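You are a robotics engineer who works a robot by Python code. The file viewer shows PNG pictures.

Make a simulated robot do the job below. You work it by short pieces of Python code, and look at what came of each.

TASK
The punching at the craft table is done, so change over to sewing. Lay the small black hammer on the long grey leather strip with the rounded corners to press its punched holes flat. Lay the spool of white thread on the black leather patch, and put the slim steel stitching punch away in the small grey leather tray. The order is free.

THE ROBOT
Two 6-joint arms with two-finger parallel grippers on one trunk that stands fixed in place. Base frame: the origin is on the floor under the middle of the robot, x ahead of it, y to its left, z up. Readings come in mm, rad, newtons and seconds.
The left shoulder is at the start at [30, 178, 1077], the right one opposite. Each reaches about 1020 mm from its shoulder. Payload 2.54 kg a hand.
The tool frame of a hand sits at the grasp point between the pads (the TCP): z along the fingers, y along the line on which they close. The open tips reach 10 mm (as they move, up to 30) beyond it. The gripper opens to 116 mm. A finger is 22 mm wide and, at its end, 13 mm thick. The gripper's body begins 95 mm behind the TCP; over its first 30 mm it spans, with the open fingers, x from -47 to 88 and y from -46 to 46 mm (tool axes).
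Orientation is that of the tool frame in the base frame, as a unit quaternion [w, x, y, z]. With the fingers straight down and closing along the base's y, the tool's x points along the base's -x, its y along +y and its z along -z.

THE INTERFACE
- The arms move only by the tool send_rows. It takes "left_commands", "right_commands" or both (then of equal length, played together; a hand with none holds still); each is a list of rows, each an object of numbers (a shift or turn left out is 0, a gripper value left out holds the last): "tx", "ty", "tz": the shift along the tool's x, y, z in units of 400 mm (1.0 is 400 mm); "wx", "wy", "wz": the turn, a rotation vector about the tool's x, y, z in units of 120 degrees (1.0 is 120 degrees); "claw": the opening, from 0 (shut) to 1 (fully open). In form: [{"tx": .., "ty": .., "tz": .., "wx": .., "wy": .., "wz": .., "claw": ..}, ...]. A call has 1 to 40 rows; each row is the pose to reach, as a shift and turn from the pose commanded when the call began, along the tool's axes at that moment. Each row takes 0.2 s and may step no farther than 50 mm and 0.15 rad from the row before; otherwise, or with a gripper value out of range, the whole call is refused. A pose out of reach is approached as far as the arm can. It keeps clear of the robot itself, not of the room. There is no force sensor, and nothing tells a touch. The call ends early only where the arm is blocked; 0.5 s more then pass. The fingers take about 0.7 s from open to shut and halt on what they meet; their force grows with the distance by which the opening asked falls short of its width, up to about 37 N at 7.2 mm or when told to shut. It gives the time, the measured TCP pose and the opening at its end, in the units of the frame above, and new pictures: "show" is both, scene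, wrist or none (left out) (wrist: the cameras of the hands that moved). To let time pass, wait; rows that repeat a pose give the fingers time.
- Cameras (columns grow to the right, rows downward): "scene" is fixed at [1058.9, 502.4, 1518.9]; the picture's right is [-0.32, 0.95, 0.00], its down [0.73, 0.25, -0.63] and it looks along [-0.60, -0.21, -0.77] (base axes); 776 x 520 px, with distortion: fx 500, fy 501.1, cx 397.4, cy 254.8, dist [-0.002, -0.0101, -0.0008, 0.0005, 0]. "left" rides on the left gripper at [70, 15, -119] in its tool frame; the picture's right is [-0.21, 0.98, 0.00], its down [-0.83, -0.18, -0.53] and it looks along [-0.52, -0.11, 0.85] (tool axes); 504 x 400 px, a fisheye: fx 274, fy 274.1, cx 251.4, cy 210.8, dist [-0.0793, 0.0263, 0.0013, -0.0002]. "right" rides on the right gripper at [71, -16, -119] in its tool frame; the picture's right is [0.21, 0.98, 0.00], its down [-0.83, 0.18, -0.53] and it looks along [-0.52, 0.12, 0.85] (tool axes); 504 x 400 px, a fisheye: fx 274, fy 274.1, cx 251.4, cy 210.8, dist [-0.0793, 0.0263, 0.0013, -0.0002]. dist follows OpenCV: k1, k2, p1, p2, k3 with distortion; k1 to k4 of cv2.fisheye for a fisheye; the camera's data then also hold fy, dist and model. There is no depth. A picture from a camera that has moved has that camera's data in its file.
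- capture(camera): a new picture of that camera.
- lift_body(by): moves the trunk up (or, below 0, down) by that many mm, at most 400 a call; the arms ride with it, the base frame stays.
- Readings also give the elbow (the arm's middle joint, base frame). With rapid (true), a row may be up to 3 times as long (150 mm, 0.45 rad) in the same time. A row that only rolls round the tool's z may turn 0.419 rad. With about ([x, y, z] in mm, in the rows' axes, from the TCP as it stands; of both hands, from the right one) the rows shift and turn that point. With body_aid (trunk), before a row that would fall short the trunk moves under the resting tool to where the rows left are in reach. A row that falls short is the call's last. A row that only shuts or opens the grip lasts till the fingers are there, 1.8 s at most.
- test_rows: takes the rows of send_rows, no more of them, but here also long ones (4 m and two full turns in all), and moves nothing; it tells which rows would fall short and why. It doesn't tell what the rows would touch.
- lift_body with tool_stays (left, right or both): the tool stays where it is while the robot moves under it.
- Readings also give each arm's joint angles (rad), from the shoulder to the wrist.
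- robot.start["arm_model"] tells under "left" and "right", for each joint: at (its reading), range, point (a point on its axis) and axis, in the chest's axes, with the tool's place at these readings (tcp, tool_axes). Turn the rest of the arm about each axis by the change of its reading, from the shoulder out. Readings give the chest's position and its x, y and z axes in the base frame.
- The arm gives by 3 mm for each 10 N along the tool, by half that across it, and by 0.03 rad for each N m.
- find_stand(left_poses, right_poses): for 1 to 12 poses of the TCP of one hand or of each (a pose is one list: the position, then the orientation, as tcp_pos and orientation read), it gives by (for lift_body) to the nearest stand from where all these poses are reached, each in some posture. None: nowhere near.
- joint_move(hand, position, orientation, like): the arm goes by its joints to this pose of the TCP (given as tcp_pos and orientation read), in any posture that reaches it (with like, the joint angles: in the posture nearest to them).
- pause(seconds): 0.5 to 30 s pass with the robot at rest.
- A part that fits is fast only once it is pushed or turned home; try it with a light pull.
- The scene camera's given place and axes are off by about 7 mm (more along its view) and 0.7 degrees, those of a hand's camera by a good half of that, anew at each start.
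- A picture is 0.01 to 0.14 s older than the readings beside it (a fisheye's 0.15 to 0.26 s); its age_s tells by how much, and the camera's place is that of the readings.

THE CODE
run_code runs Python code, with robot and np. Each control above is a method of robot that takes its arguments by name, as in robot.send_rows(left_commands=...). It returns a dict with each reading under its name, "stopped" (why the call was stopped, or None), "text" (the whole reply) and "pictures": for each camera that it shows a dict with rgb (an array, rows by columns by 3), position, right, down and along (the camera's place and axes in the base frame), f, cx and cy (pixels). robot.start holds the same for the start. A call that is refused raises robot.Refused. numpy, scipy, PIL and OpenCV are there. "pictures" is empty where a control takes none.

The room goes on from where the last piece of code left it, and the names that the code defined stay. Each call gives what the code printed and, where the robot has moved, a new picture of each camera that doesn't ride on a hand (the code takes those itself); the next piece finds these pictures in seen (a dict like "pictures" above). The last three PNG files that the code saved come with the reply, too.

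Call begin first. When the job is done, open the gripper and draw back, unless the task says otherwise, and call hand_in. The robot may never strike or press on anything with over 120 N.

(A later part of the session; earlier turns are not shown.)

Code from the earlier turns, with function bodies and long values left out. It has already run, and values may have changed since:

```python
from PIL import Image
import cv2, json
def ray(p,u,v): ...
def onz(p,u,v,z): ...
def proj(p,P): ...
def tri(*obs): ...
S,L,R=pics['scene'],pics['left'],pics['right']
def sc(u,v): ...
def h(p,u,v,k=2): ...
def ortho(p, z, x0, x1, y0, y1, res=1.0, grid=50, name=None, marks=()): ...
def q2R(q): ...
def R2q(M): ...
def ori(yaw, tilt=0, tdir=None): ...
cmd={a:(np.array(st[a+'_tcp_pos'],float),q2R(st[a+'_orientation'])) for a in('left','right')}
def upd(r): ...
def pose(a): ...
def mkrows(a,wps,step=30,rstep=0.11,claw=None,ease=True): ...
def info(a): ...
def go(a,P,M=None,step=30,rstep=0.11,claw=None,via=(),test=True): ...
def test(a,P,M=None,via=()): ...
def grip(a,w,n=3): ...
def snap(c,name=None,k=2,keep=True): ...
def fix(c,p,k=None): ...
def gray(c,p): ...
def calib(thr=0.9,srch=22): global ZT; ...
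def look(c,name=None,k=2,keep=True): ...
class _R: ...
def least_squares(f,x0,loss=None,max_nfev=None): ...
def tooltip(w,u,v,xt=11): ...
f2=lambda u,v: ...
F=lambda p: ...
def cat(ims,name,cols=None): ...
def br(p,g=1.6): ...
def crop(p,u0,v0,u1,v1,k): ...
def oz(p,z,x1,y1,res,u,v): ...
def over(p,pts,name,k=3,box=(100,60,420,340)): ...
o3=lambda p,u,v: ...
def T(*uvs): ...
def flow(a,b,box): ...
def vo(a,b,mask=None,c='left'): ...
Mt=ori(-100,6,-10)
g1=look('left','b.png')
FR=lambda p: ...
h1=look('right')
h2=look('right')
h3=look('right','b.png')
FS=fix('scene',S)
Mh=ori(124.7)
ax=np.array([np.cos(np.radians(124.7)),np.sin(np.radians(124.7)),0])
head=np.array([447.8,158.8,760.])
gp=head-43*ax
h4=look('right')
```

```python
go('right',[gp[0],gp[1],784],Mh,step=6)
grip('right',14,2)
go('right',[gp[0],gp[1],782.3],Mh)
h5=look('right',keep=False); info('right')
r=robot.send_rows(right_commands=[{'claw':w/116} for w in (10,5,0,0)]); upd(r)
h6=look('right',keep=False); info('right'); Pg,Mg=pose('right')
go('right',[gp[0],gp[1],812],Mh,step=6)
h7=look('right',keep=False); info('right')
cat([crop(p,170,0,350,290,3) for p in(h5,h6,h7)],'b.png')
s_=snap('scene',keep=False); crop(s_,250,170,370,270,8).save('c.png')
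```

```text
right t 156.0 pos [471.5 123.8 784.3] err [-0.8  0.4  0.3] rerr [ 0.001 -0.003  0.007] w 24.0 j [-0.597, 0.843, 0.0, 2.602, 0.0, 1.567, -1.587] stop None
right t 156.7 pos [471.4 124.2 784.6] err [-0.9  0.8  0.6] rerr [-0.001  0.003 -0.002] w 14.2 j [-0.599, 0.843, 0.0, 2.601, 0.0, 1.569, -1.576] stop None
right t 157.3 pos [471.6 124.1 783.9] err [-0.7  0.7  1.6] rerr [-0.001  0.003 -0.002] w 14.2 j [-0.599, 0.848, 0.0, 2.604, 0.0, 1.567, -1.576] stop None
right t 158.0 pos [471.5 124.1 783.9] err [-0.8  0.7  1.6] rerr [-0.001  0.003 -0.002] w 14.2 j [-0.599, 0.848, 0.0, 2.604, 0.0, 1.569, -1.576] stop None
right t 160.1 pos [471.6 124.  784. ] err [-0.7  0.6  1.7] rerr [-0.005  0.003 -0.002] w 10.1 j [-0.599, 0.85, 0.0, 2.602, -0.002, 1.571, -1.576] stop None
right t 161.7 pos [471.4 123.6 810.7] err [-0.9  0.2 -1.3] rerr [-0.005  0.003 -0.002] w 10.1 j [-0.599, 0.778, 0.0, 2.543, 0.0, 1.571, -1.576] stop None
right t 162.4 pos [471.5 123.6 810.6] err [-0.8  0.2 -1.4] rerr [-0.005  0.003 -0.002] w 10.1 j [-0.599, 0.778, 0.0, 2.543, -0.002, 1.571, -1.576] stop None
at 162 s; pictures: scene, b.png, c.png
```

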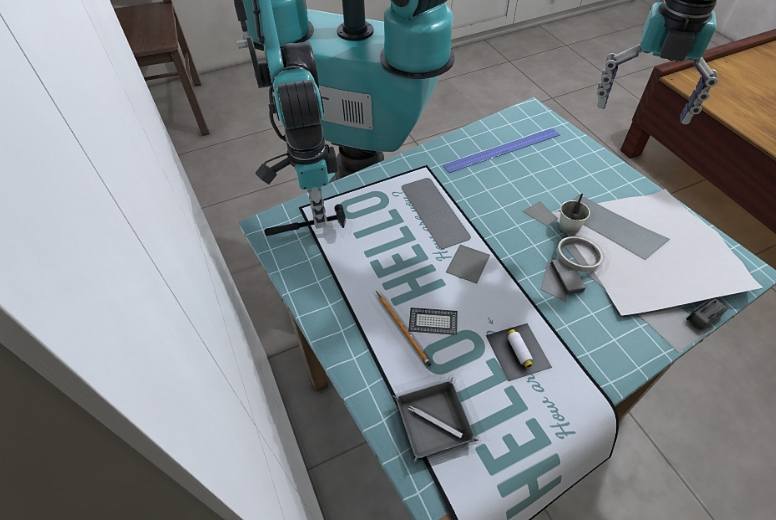

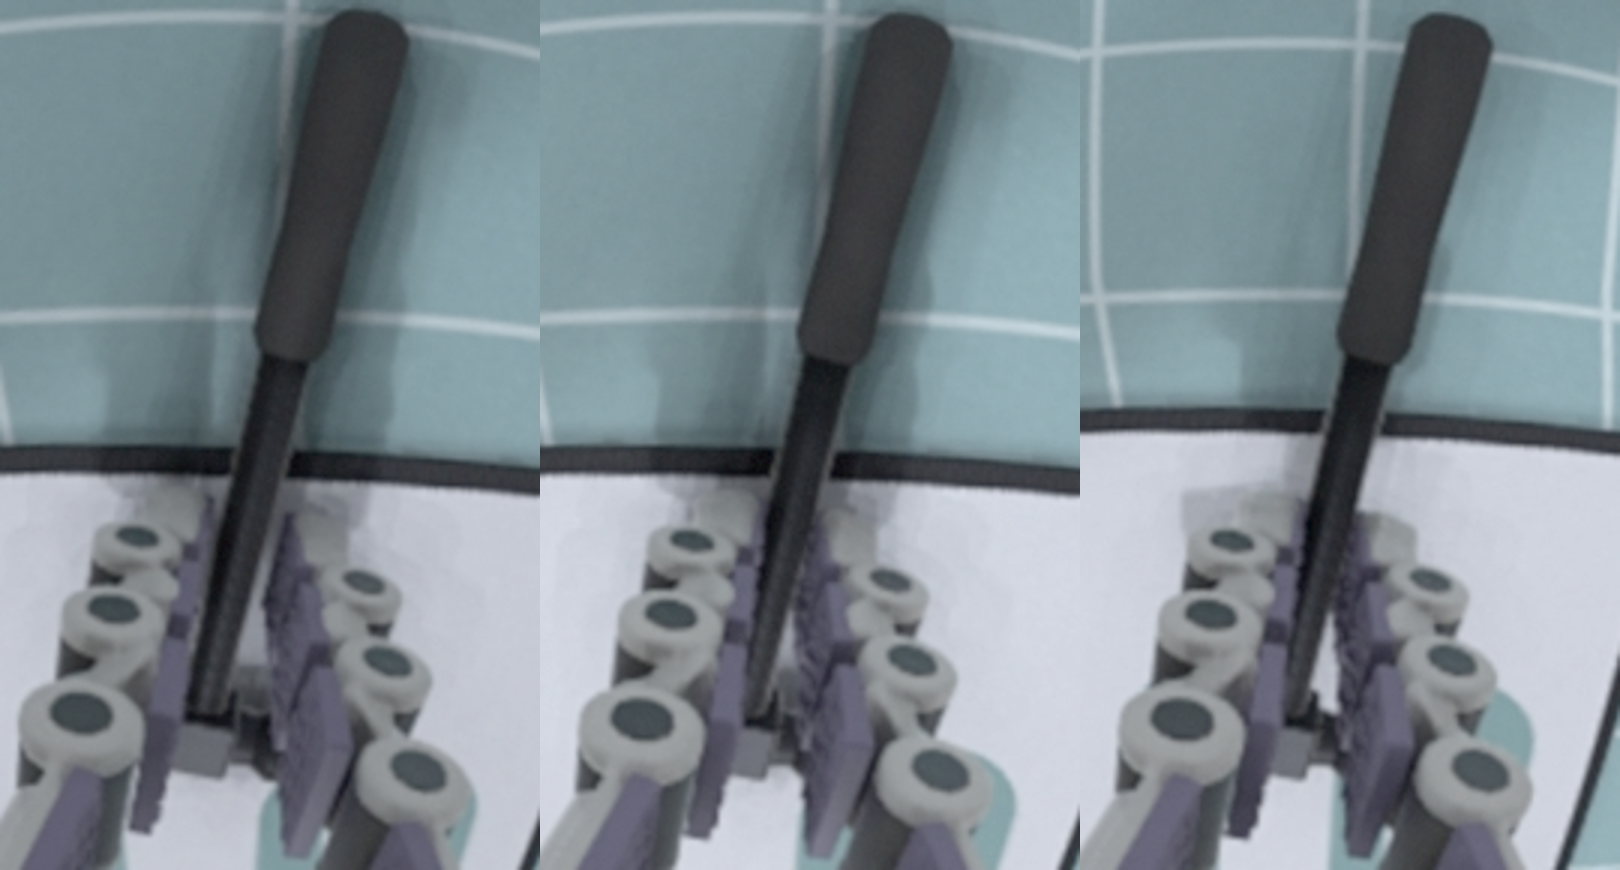

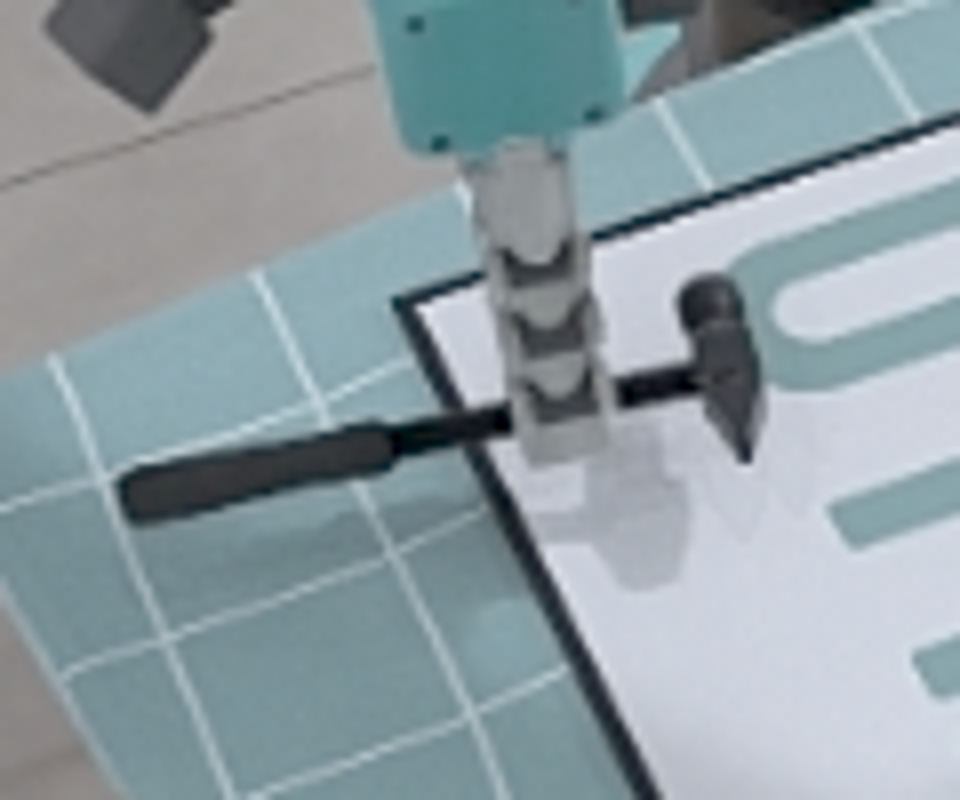

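```python
Mq=ori(42.8); dq=np.array([np.cos(np.radians(42.8)),np.sin(np.radians(42.8)),0]); sc_=np.array([340.5,322.5,0])
tq=sc_+34*dq
via=[([gp[0],gp[1],845],Mh),([tq[0],tq[1],845],Mq)]
test('right',[tq[0],tq[1],783],Mq,via=via)
go('right',[tq[0],tq[1],810],Mq,via=via,step=18,rstep=0.07)
h8=look('right',keep=False); info('right')
crop(h8,60,0,460,330,3).save('b.png')
s_=snap('scene',keep=False); crop(s_,380,150,510,290,7).save('c.png')
ortho(br(FR(h8)),753,220,460,200,460,0.3,20,name='t.png',marks=[tq,sc_])
```

```text
every row is in reach
right t 168.1 pos [365.4 344.2 809.1] err [-0.  -1.4 -0.9] rerr [0.004 0.006 0.005] w 10.1 j [-0.998, 0.934, 0.0, 2.353, 0.005, 1.566, 0.248] stop None
right t 168.8 pos [365.4 344.3 809.1] err [-0.  -1.3 -0.9] rerr [0.004 0.006 0.005] w 10.1 j [-0.998, 0.935, 0.0, 2.351, 0.005, 1.566, 0.248] stop None
at 169 s; pictures: scene, b.png, c.png, t.png
```

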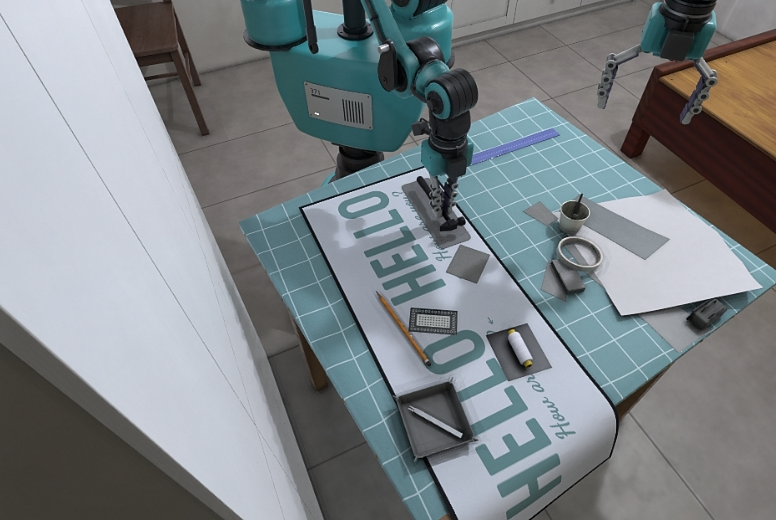

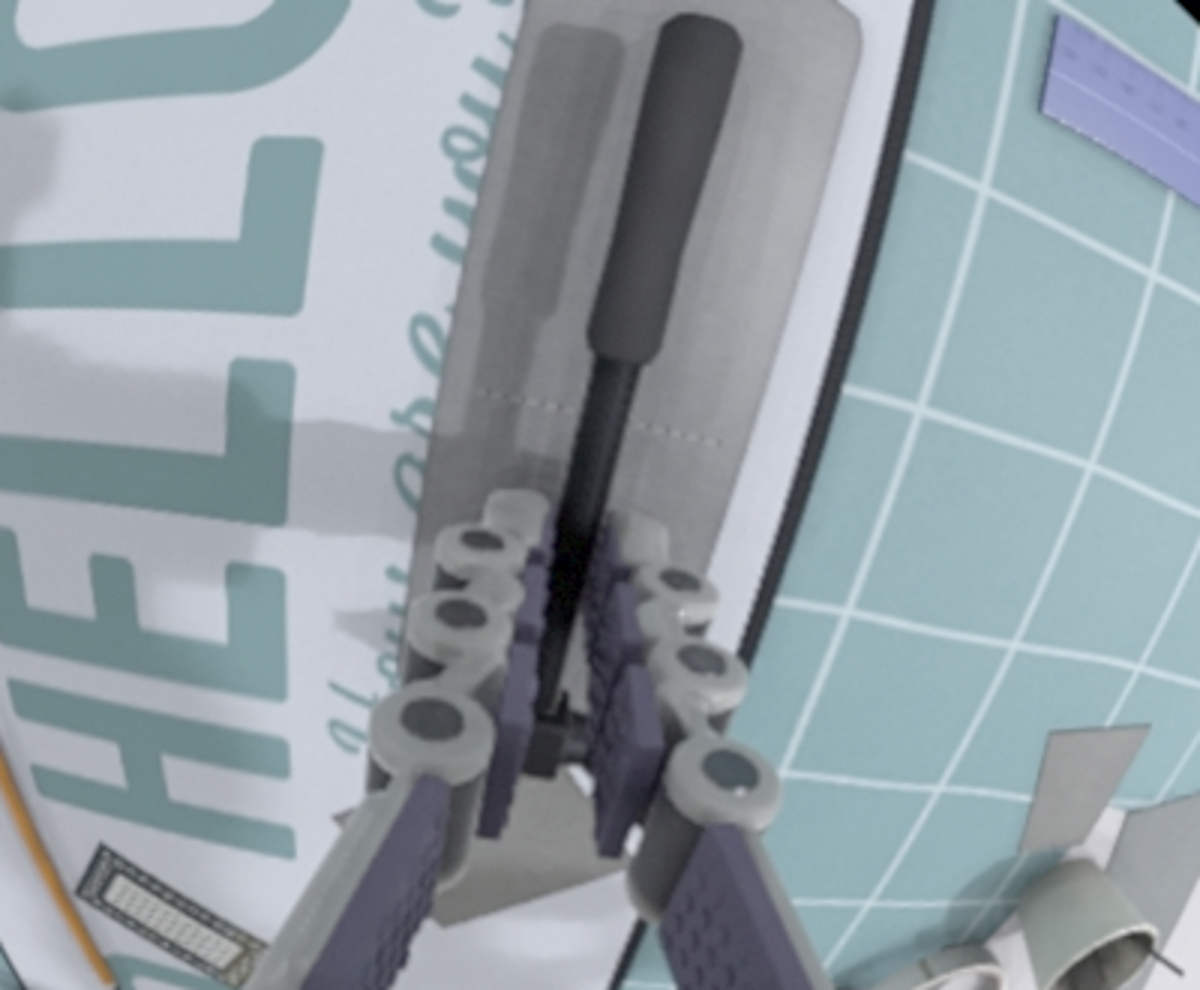

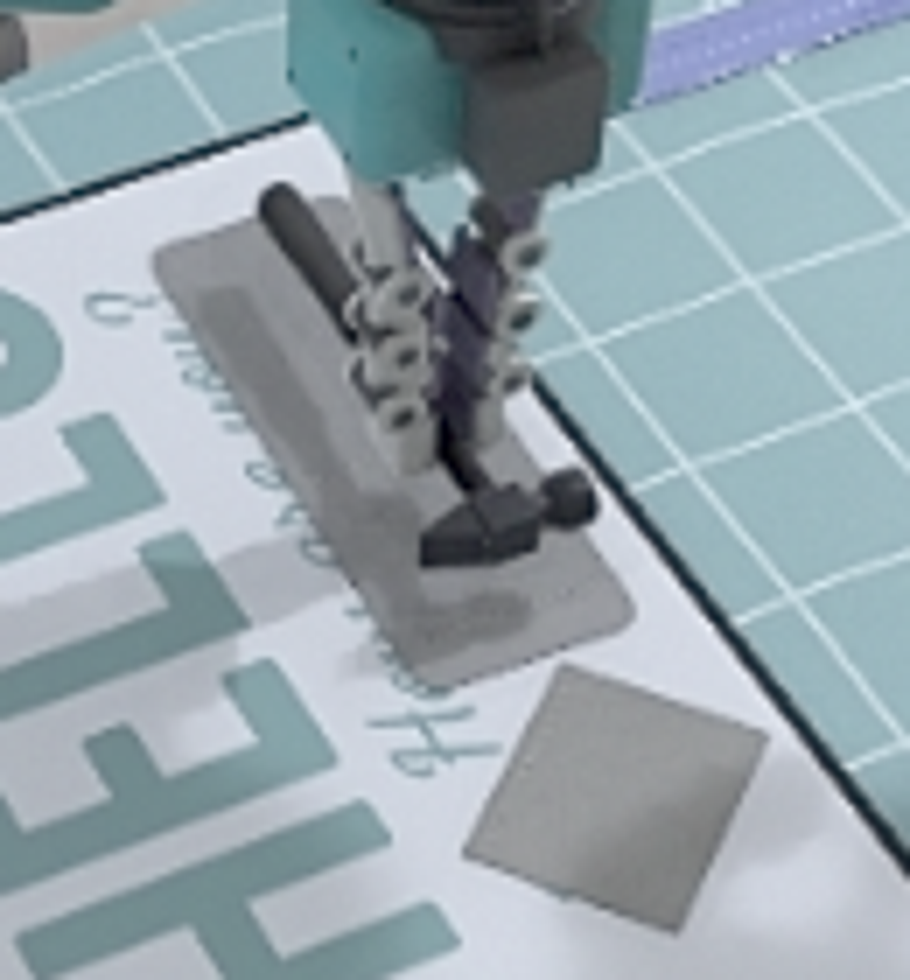

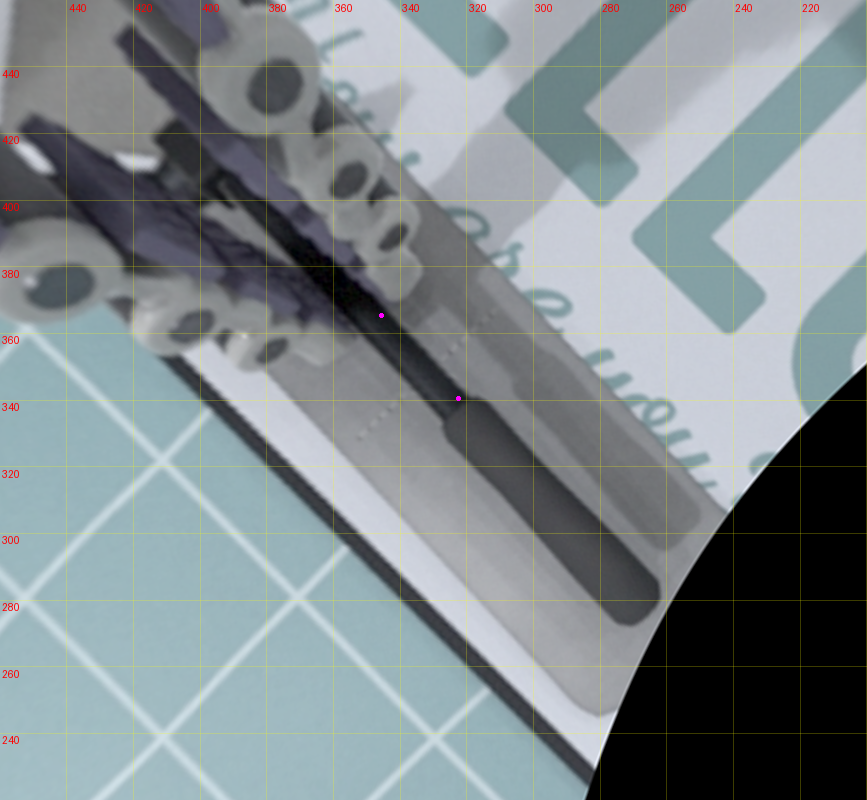

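```python
tq=tq+[0,0.8,0]
go('right',[tq[0],tq[1],789],Mq,step=6)
k0=look('right',keep=False); info('right')
mk=np.full((400,504),255,np.uint8); mk[:,205:325]=0; mk[200:]=0
for z in (786,784.5,783.2):
    go('right',[tq[0],tq[1],z],Mq); k1=look('right',keep=False); info('right'); print(z-789,vo(k0,k1,mk,'right'),flow(k0,k1,(252,105,284,130)))
s_=snap('scene',keep=False); crop(s_,380,150,510,290,7).save('c.png')
```

```text
right t 170.2 pos [364.6 346.5 789.5] err [-0.8  0.1  0.5] rerr [0.004 0.006 0.005] w 10.1 j [-1.0, 0.981, 0.0, 2.381, 0.005, 1.566, 0.248] stop None
right t 170.9 pos [364.6 346.5 789.5] err [-0.8  0.1  0.5] rerr [0.004 0.006 0.005] w 10.1 j [-1.0, 0.981, 0.0, 2.381, 0.005, 1.566, 0.248] stop None
right t 171.6 pos [364.7 347.  785.2] err [-0.7  0.6 -0.8] rerr [0.004 0.006 0.005] w 10.1 j [-1.0, 0.984, 0.0, 2.389, 0.005, 1.566, 0.25] stop None
right t 172.3 pos [364.7 347.5 785.2] err [-0.7  1.1 -0.8] rerr [0.004 0.006 0.005] w 10.1 j [-1.0, 0.986, 0.0, 2.388, 0.005, 1.566, 0.25] stop None
-3 (array([-0.85, -0.13, -2.96, -1.08,  0.73,  0.52]), 59, 0.12) [0.06 0.09 1.  ]
right t 173.0 pos [365.7 346.3 784.8] err [ 0.3 -0.1  0.3] rerr [0.003 0.003 0.005] w 10.1 j [-1.002, 0.988, 0.0, 2.389, 0.003, 1.567, 0.251] stop None
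right t 173.8 pos [365.5 346.5 784.7] err [0.1 0.1 0.2] rerr [0.001 0.003 0.005] w 10.1 j [-1.002, 0.988, 0.0, 2.388, 0.002, 1.567, 0.251] stop None
-4.5 (array([-0.89, -0.25, -3.85, -3.44, -1.7 , -1.65]), 59, 0.19) [0.2  0.38 0.99]
right t 174.2 pos [364.8 345.3 783.4] err [-0.6 -1.1  0.2] rerr [0.001 0.003 0.005] w 10.1 j [-1.002, 0.99, 0.0, 2.391, 0.002, 1.567, 0.251] stop None
right t 174.9 pos [364.8 345.1 783.5] err [-0.6 -1.3  0.3] rerr [0.003 0.003 0.005] w 10.1 j [-1.002, 0.99, 0.0, 2.391, 0.002, 1.566, 0.251] stop None
-5.7999999999999545 (array([-0.59, -0.85, -4.69, -1.78, -1.63, -2.01]), 58, 0.3) [0.07 0.81 0.99]
at 175 s; pictures: scene, c.png
```

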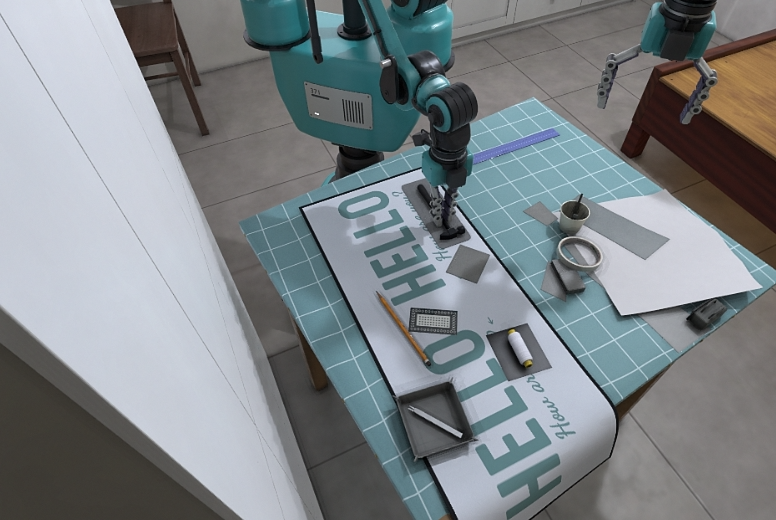

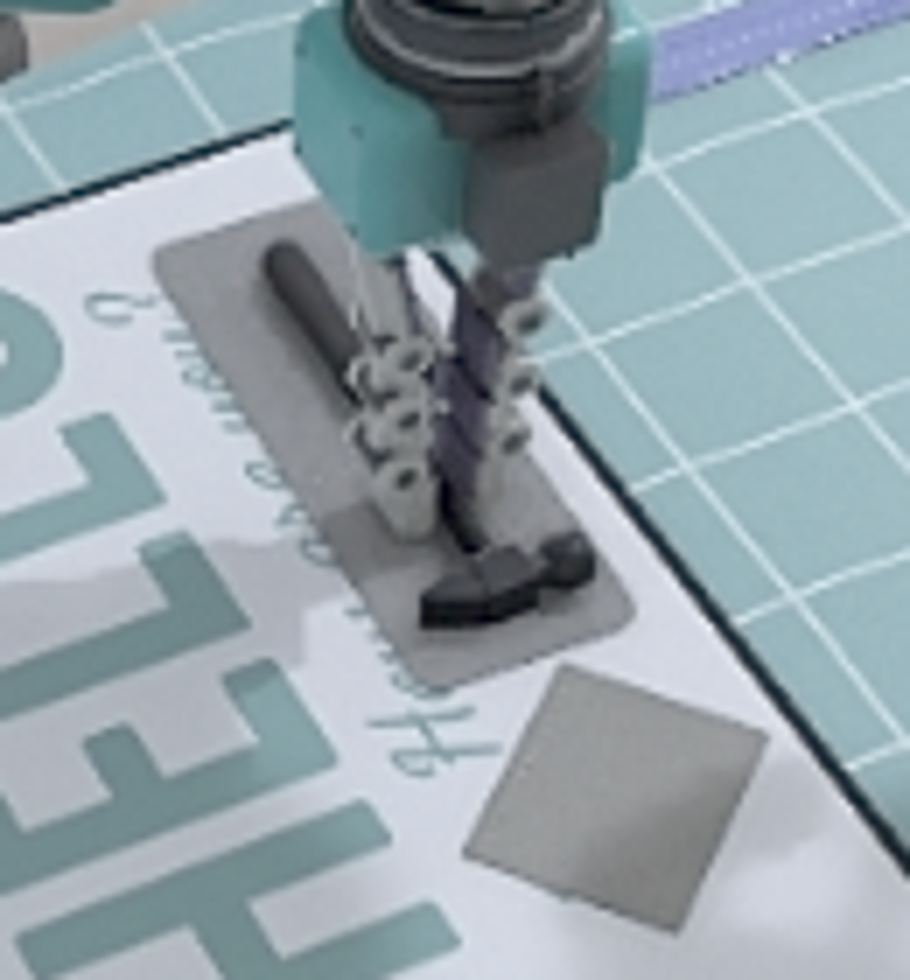

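```python
go('right',[tq[0],tq[1],784.8],Mq)
go('right',[tq[0],tq[1],785.5],Mq,claw=14/116); upd(robot.pause(seconds=.6))
go('right',[tq[0],tq[1],787.5],Mq,claw=22/116); upd(robot.pause(seconds=.6))
go('right',[tq[0],tq[1],880],Mq,step=12)
grip('right',116,3)
k2=look('right','b.png',keep=False)
go('right',[400,130,990],ori(20),via=[([tq[0],tq[1]-30,950],Mq)])
upd(robot.pause(seconds=4))
s1=snap('scene',keep=False)
Image.fromarray(s1['rgb']).crop((230,120,776,520)).resize((1638,1200),Image.LANCZOS).save('s.png')
d=np.abs(cv2.GaussianBlur(s1['rgb'].astype(np.float32),(0,0),.8)-cv2.GaussianBlur(S['rgb'].astype(np.float32),(0,0),.8)).max(2)
Image.fromarray(np.clip(d*4,0,255).astype(np.uint8)).resize((1164,780)).save('d.png')
```

```text
right t 175.3 pos [364.9 345.  783.7] err [-0.5 -1.4 -1.1] rerr [0.003 0.003 0.005] w 10.1 j [-1.002, 0.99, 0.0, 2.391, 0.002, 1.566, 0.25] stop None
right t 175.9 pos [364.3 346.1 785. ] err [-1.1 -0.3 -0.5] rerr [0.003 0.003 0.005] w 14.0 j [-1.002, 0.986, 0.0, 2.388, 0.003, 1.567, 0.251] stop None
right t 177.4 pos [364.2 346.1 787. ] err [-1.2 -0.3 -0.5] rerr [0.001 0.003 0.005] w 21.9 j [-1.004, 0.984, 0.0, 2.386, 0.003, 1.569, 0.251] stop None
right t 180.3 pos [364.8 345.4 879.8] err [-0.6 -1.  -0.2] rerr [0.001 0.003 0.005] w 21.9 j [-1.002, 0.808, 0.0, 2.206, 0.003, 1.569, 0.251] stop None
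right t 181.9 pos [362.8 346.2 880.1] err [-2.6 -0.2  0.1] rerr [0.    0.    0.005] w 115.8 j [-1.004, 0.805, 0.0, 2.206, 0.0, 1.567, 0.251] stop None
right t 185.6 pos [400.1 128.8 991.9] err [ 0.1 -1.2  1.9] rerr [0.006 0.001 0.003] w 115.8 j [-0.689, 0.293, 0.0, 2.142, 0.005, 1.566, 0.337] stop None
at 190 s; pictures: scene, b.png, s.png, d.png
```

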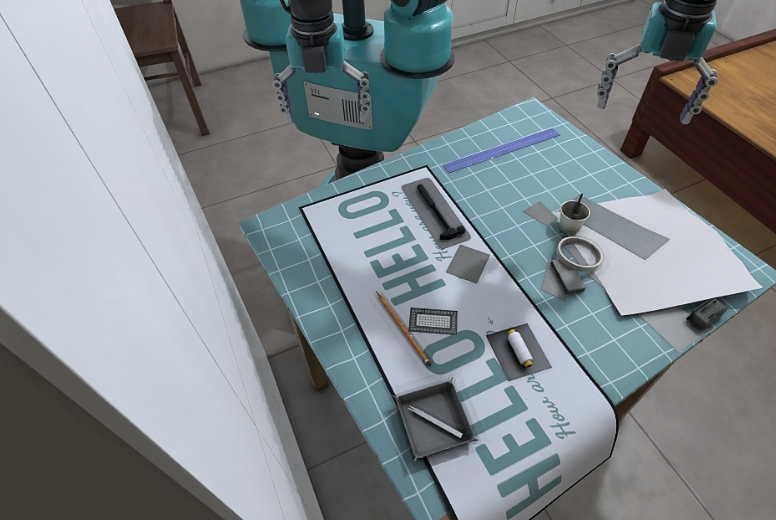

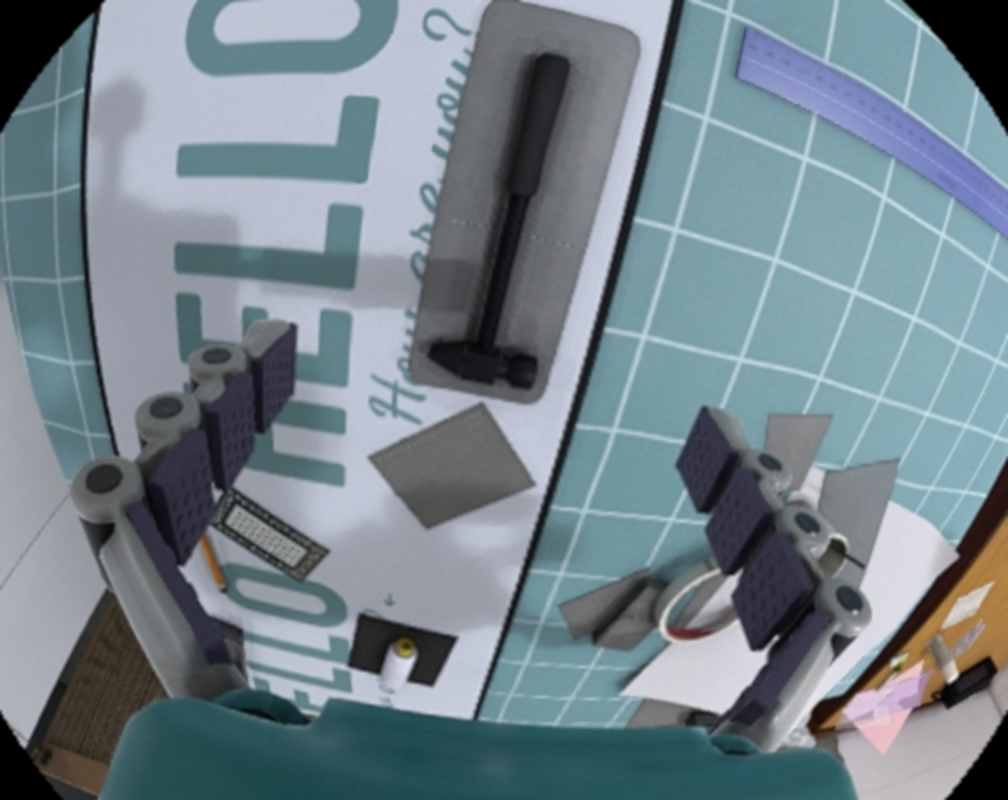

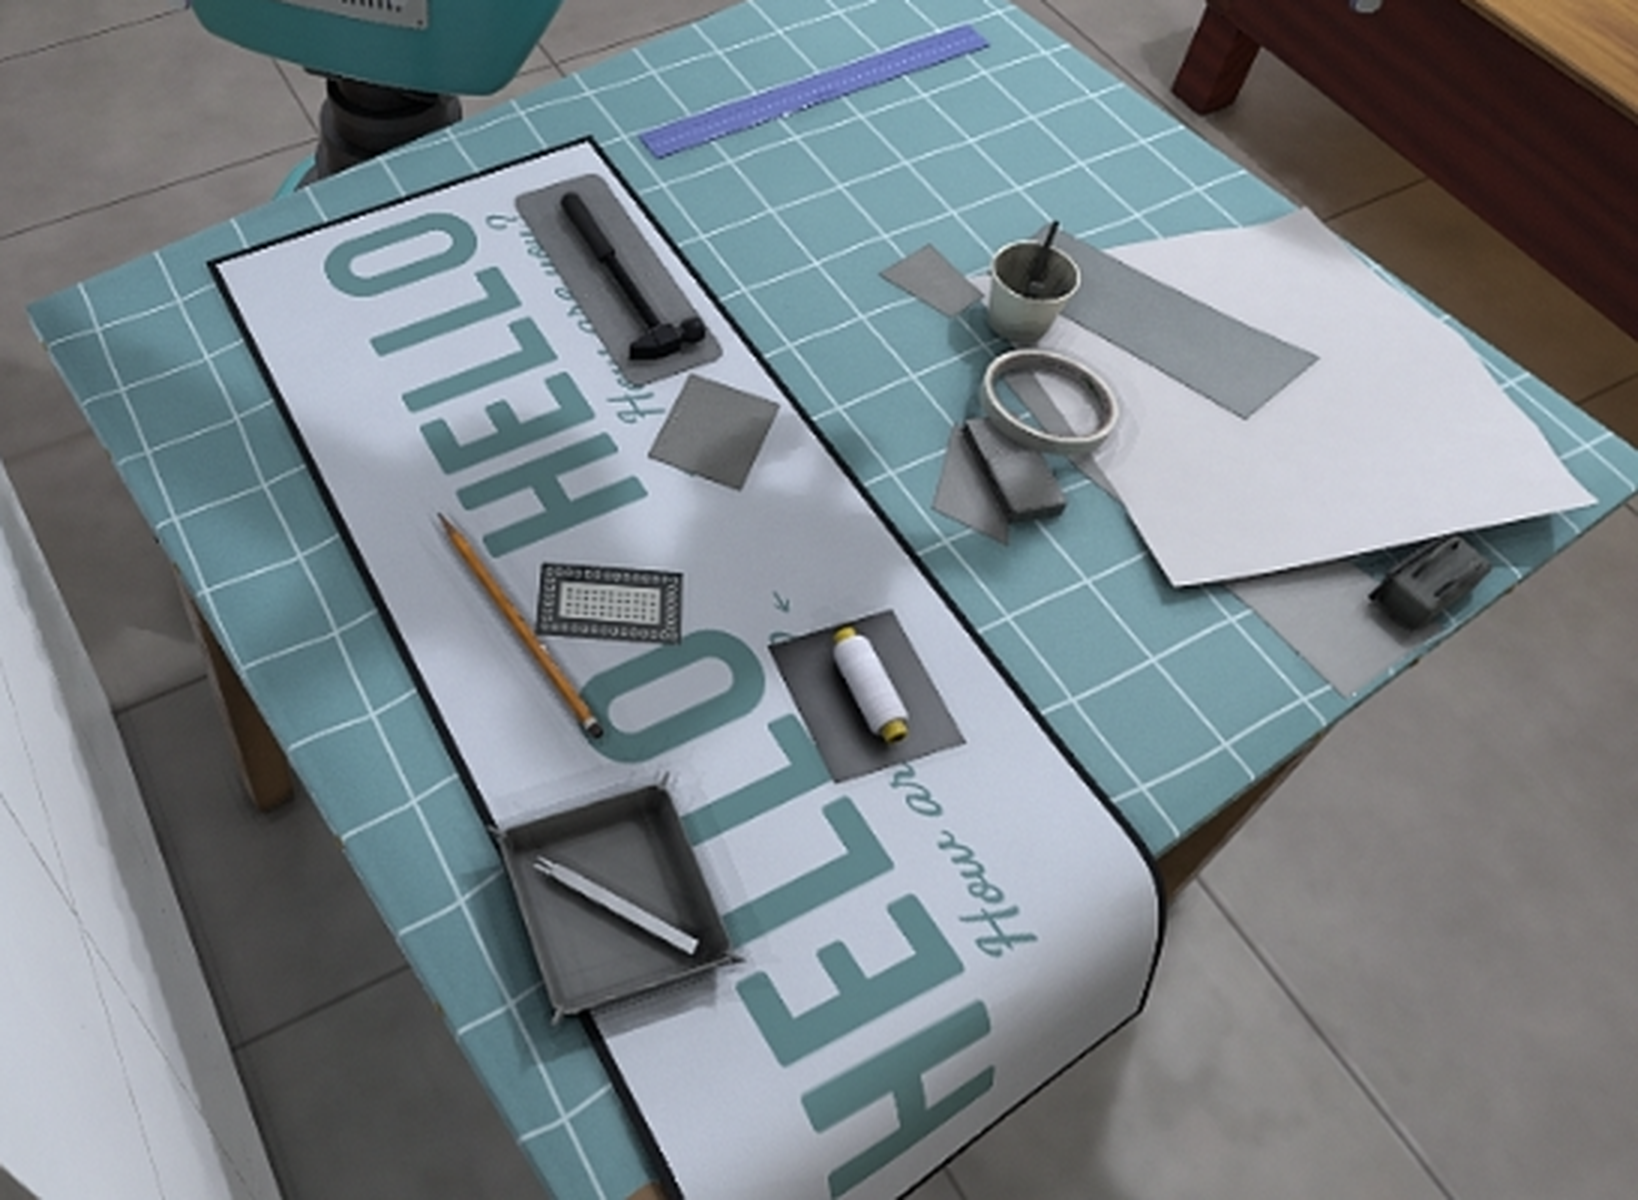

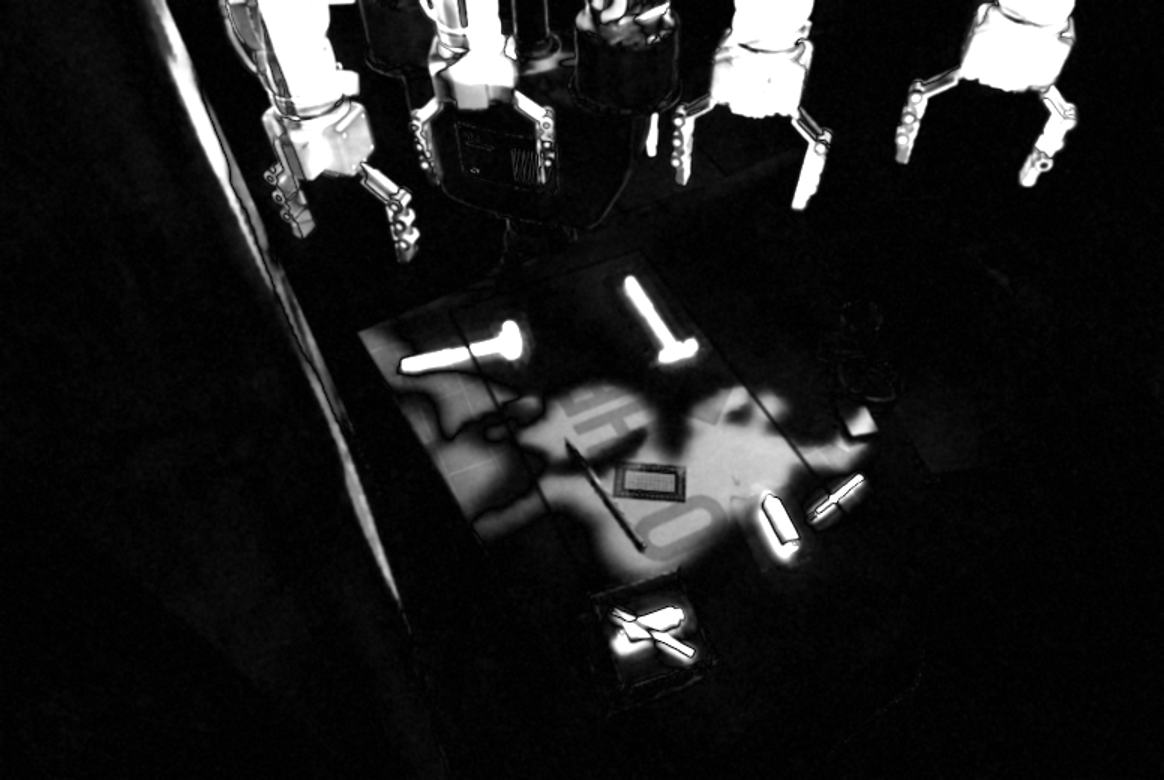

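Request:
hand_in()

```text
Handed in.
```

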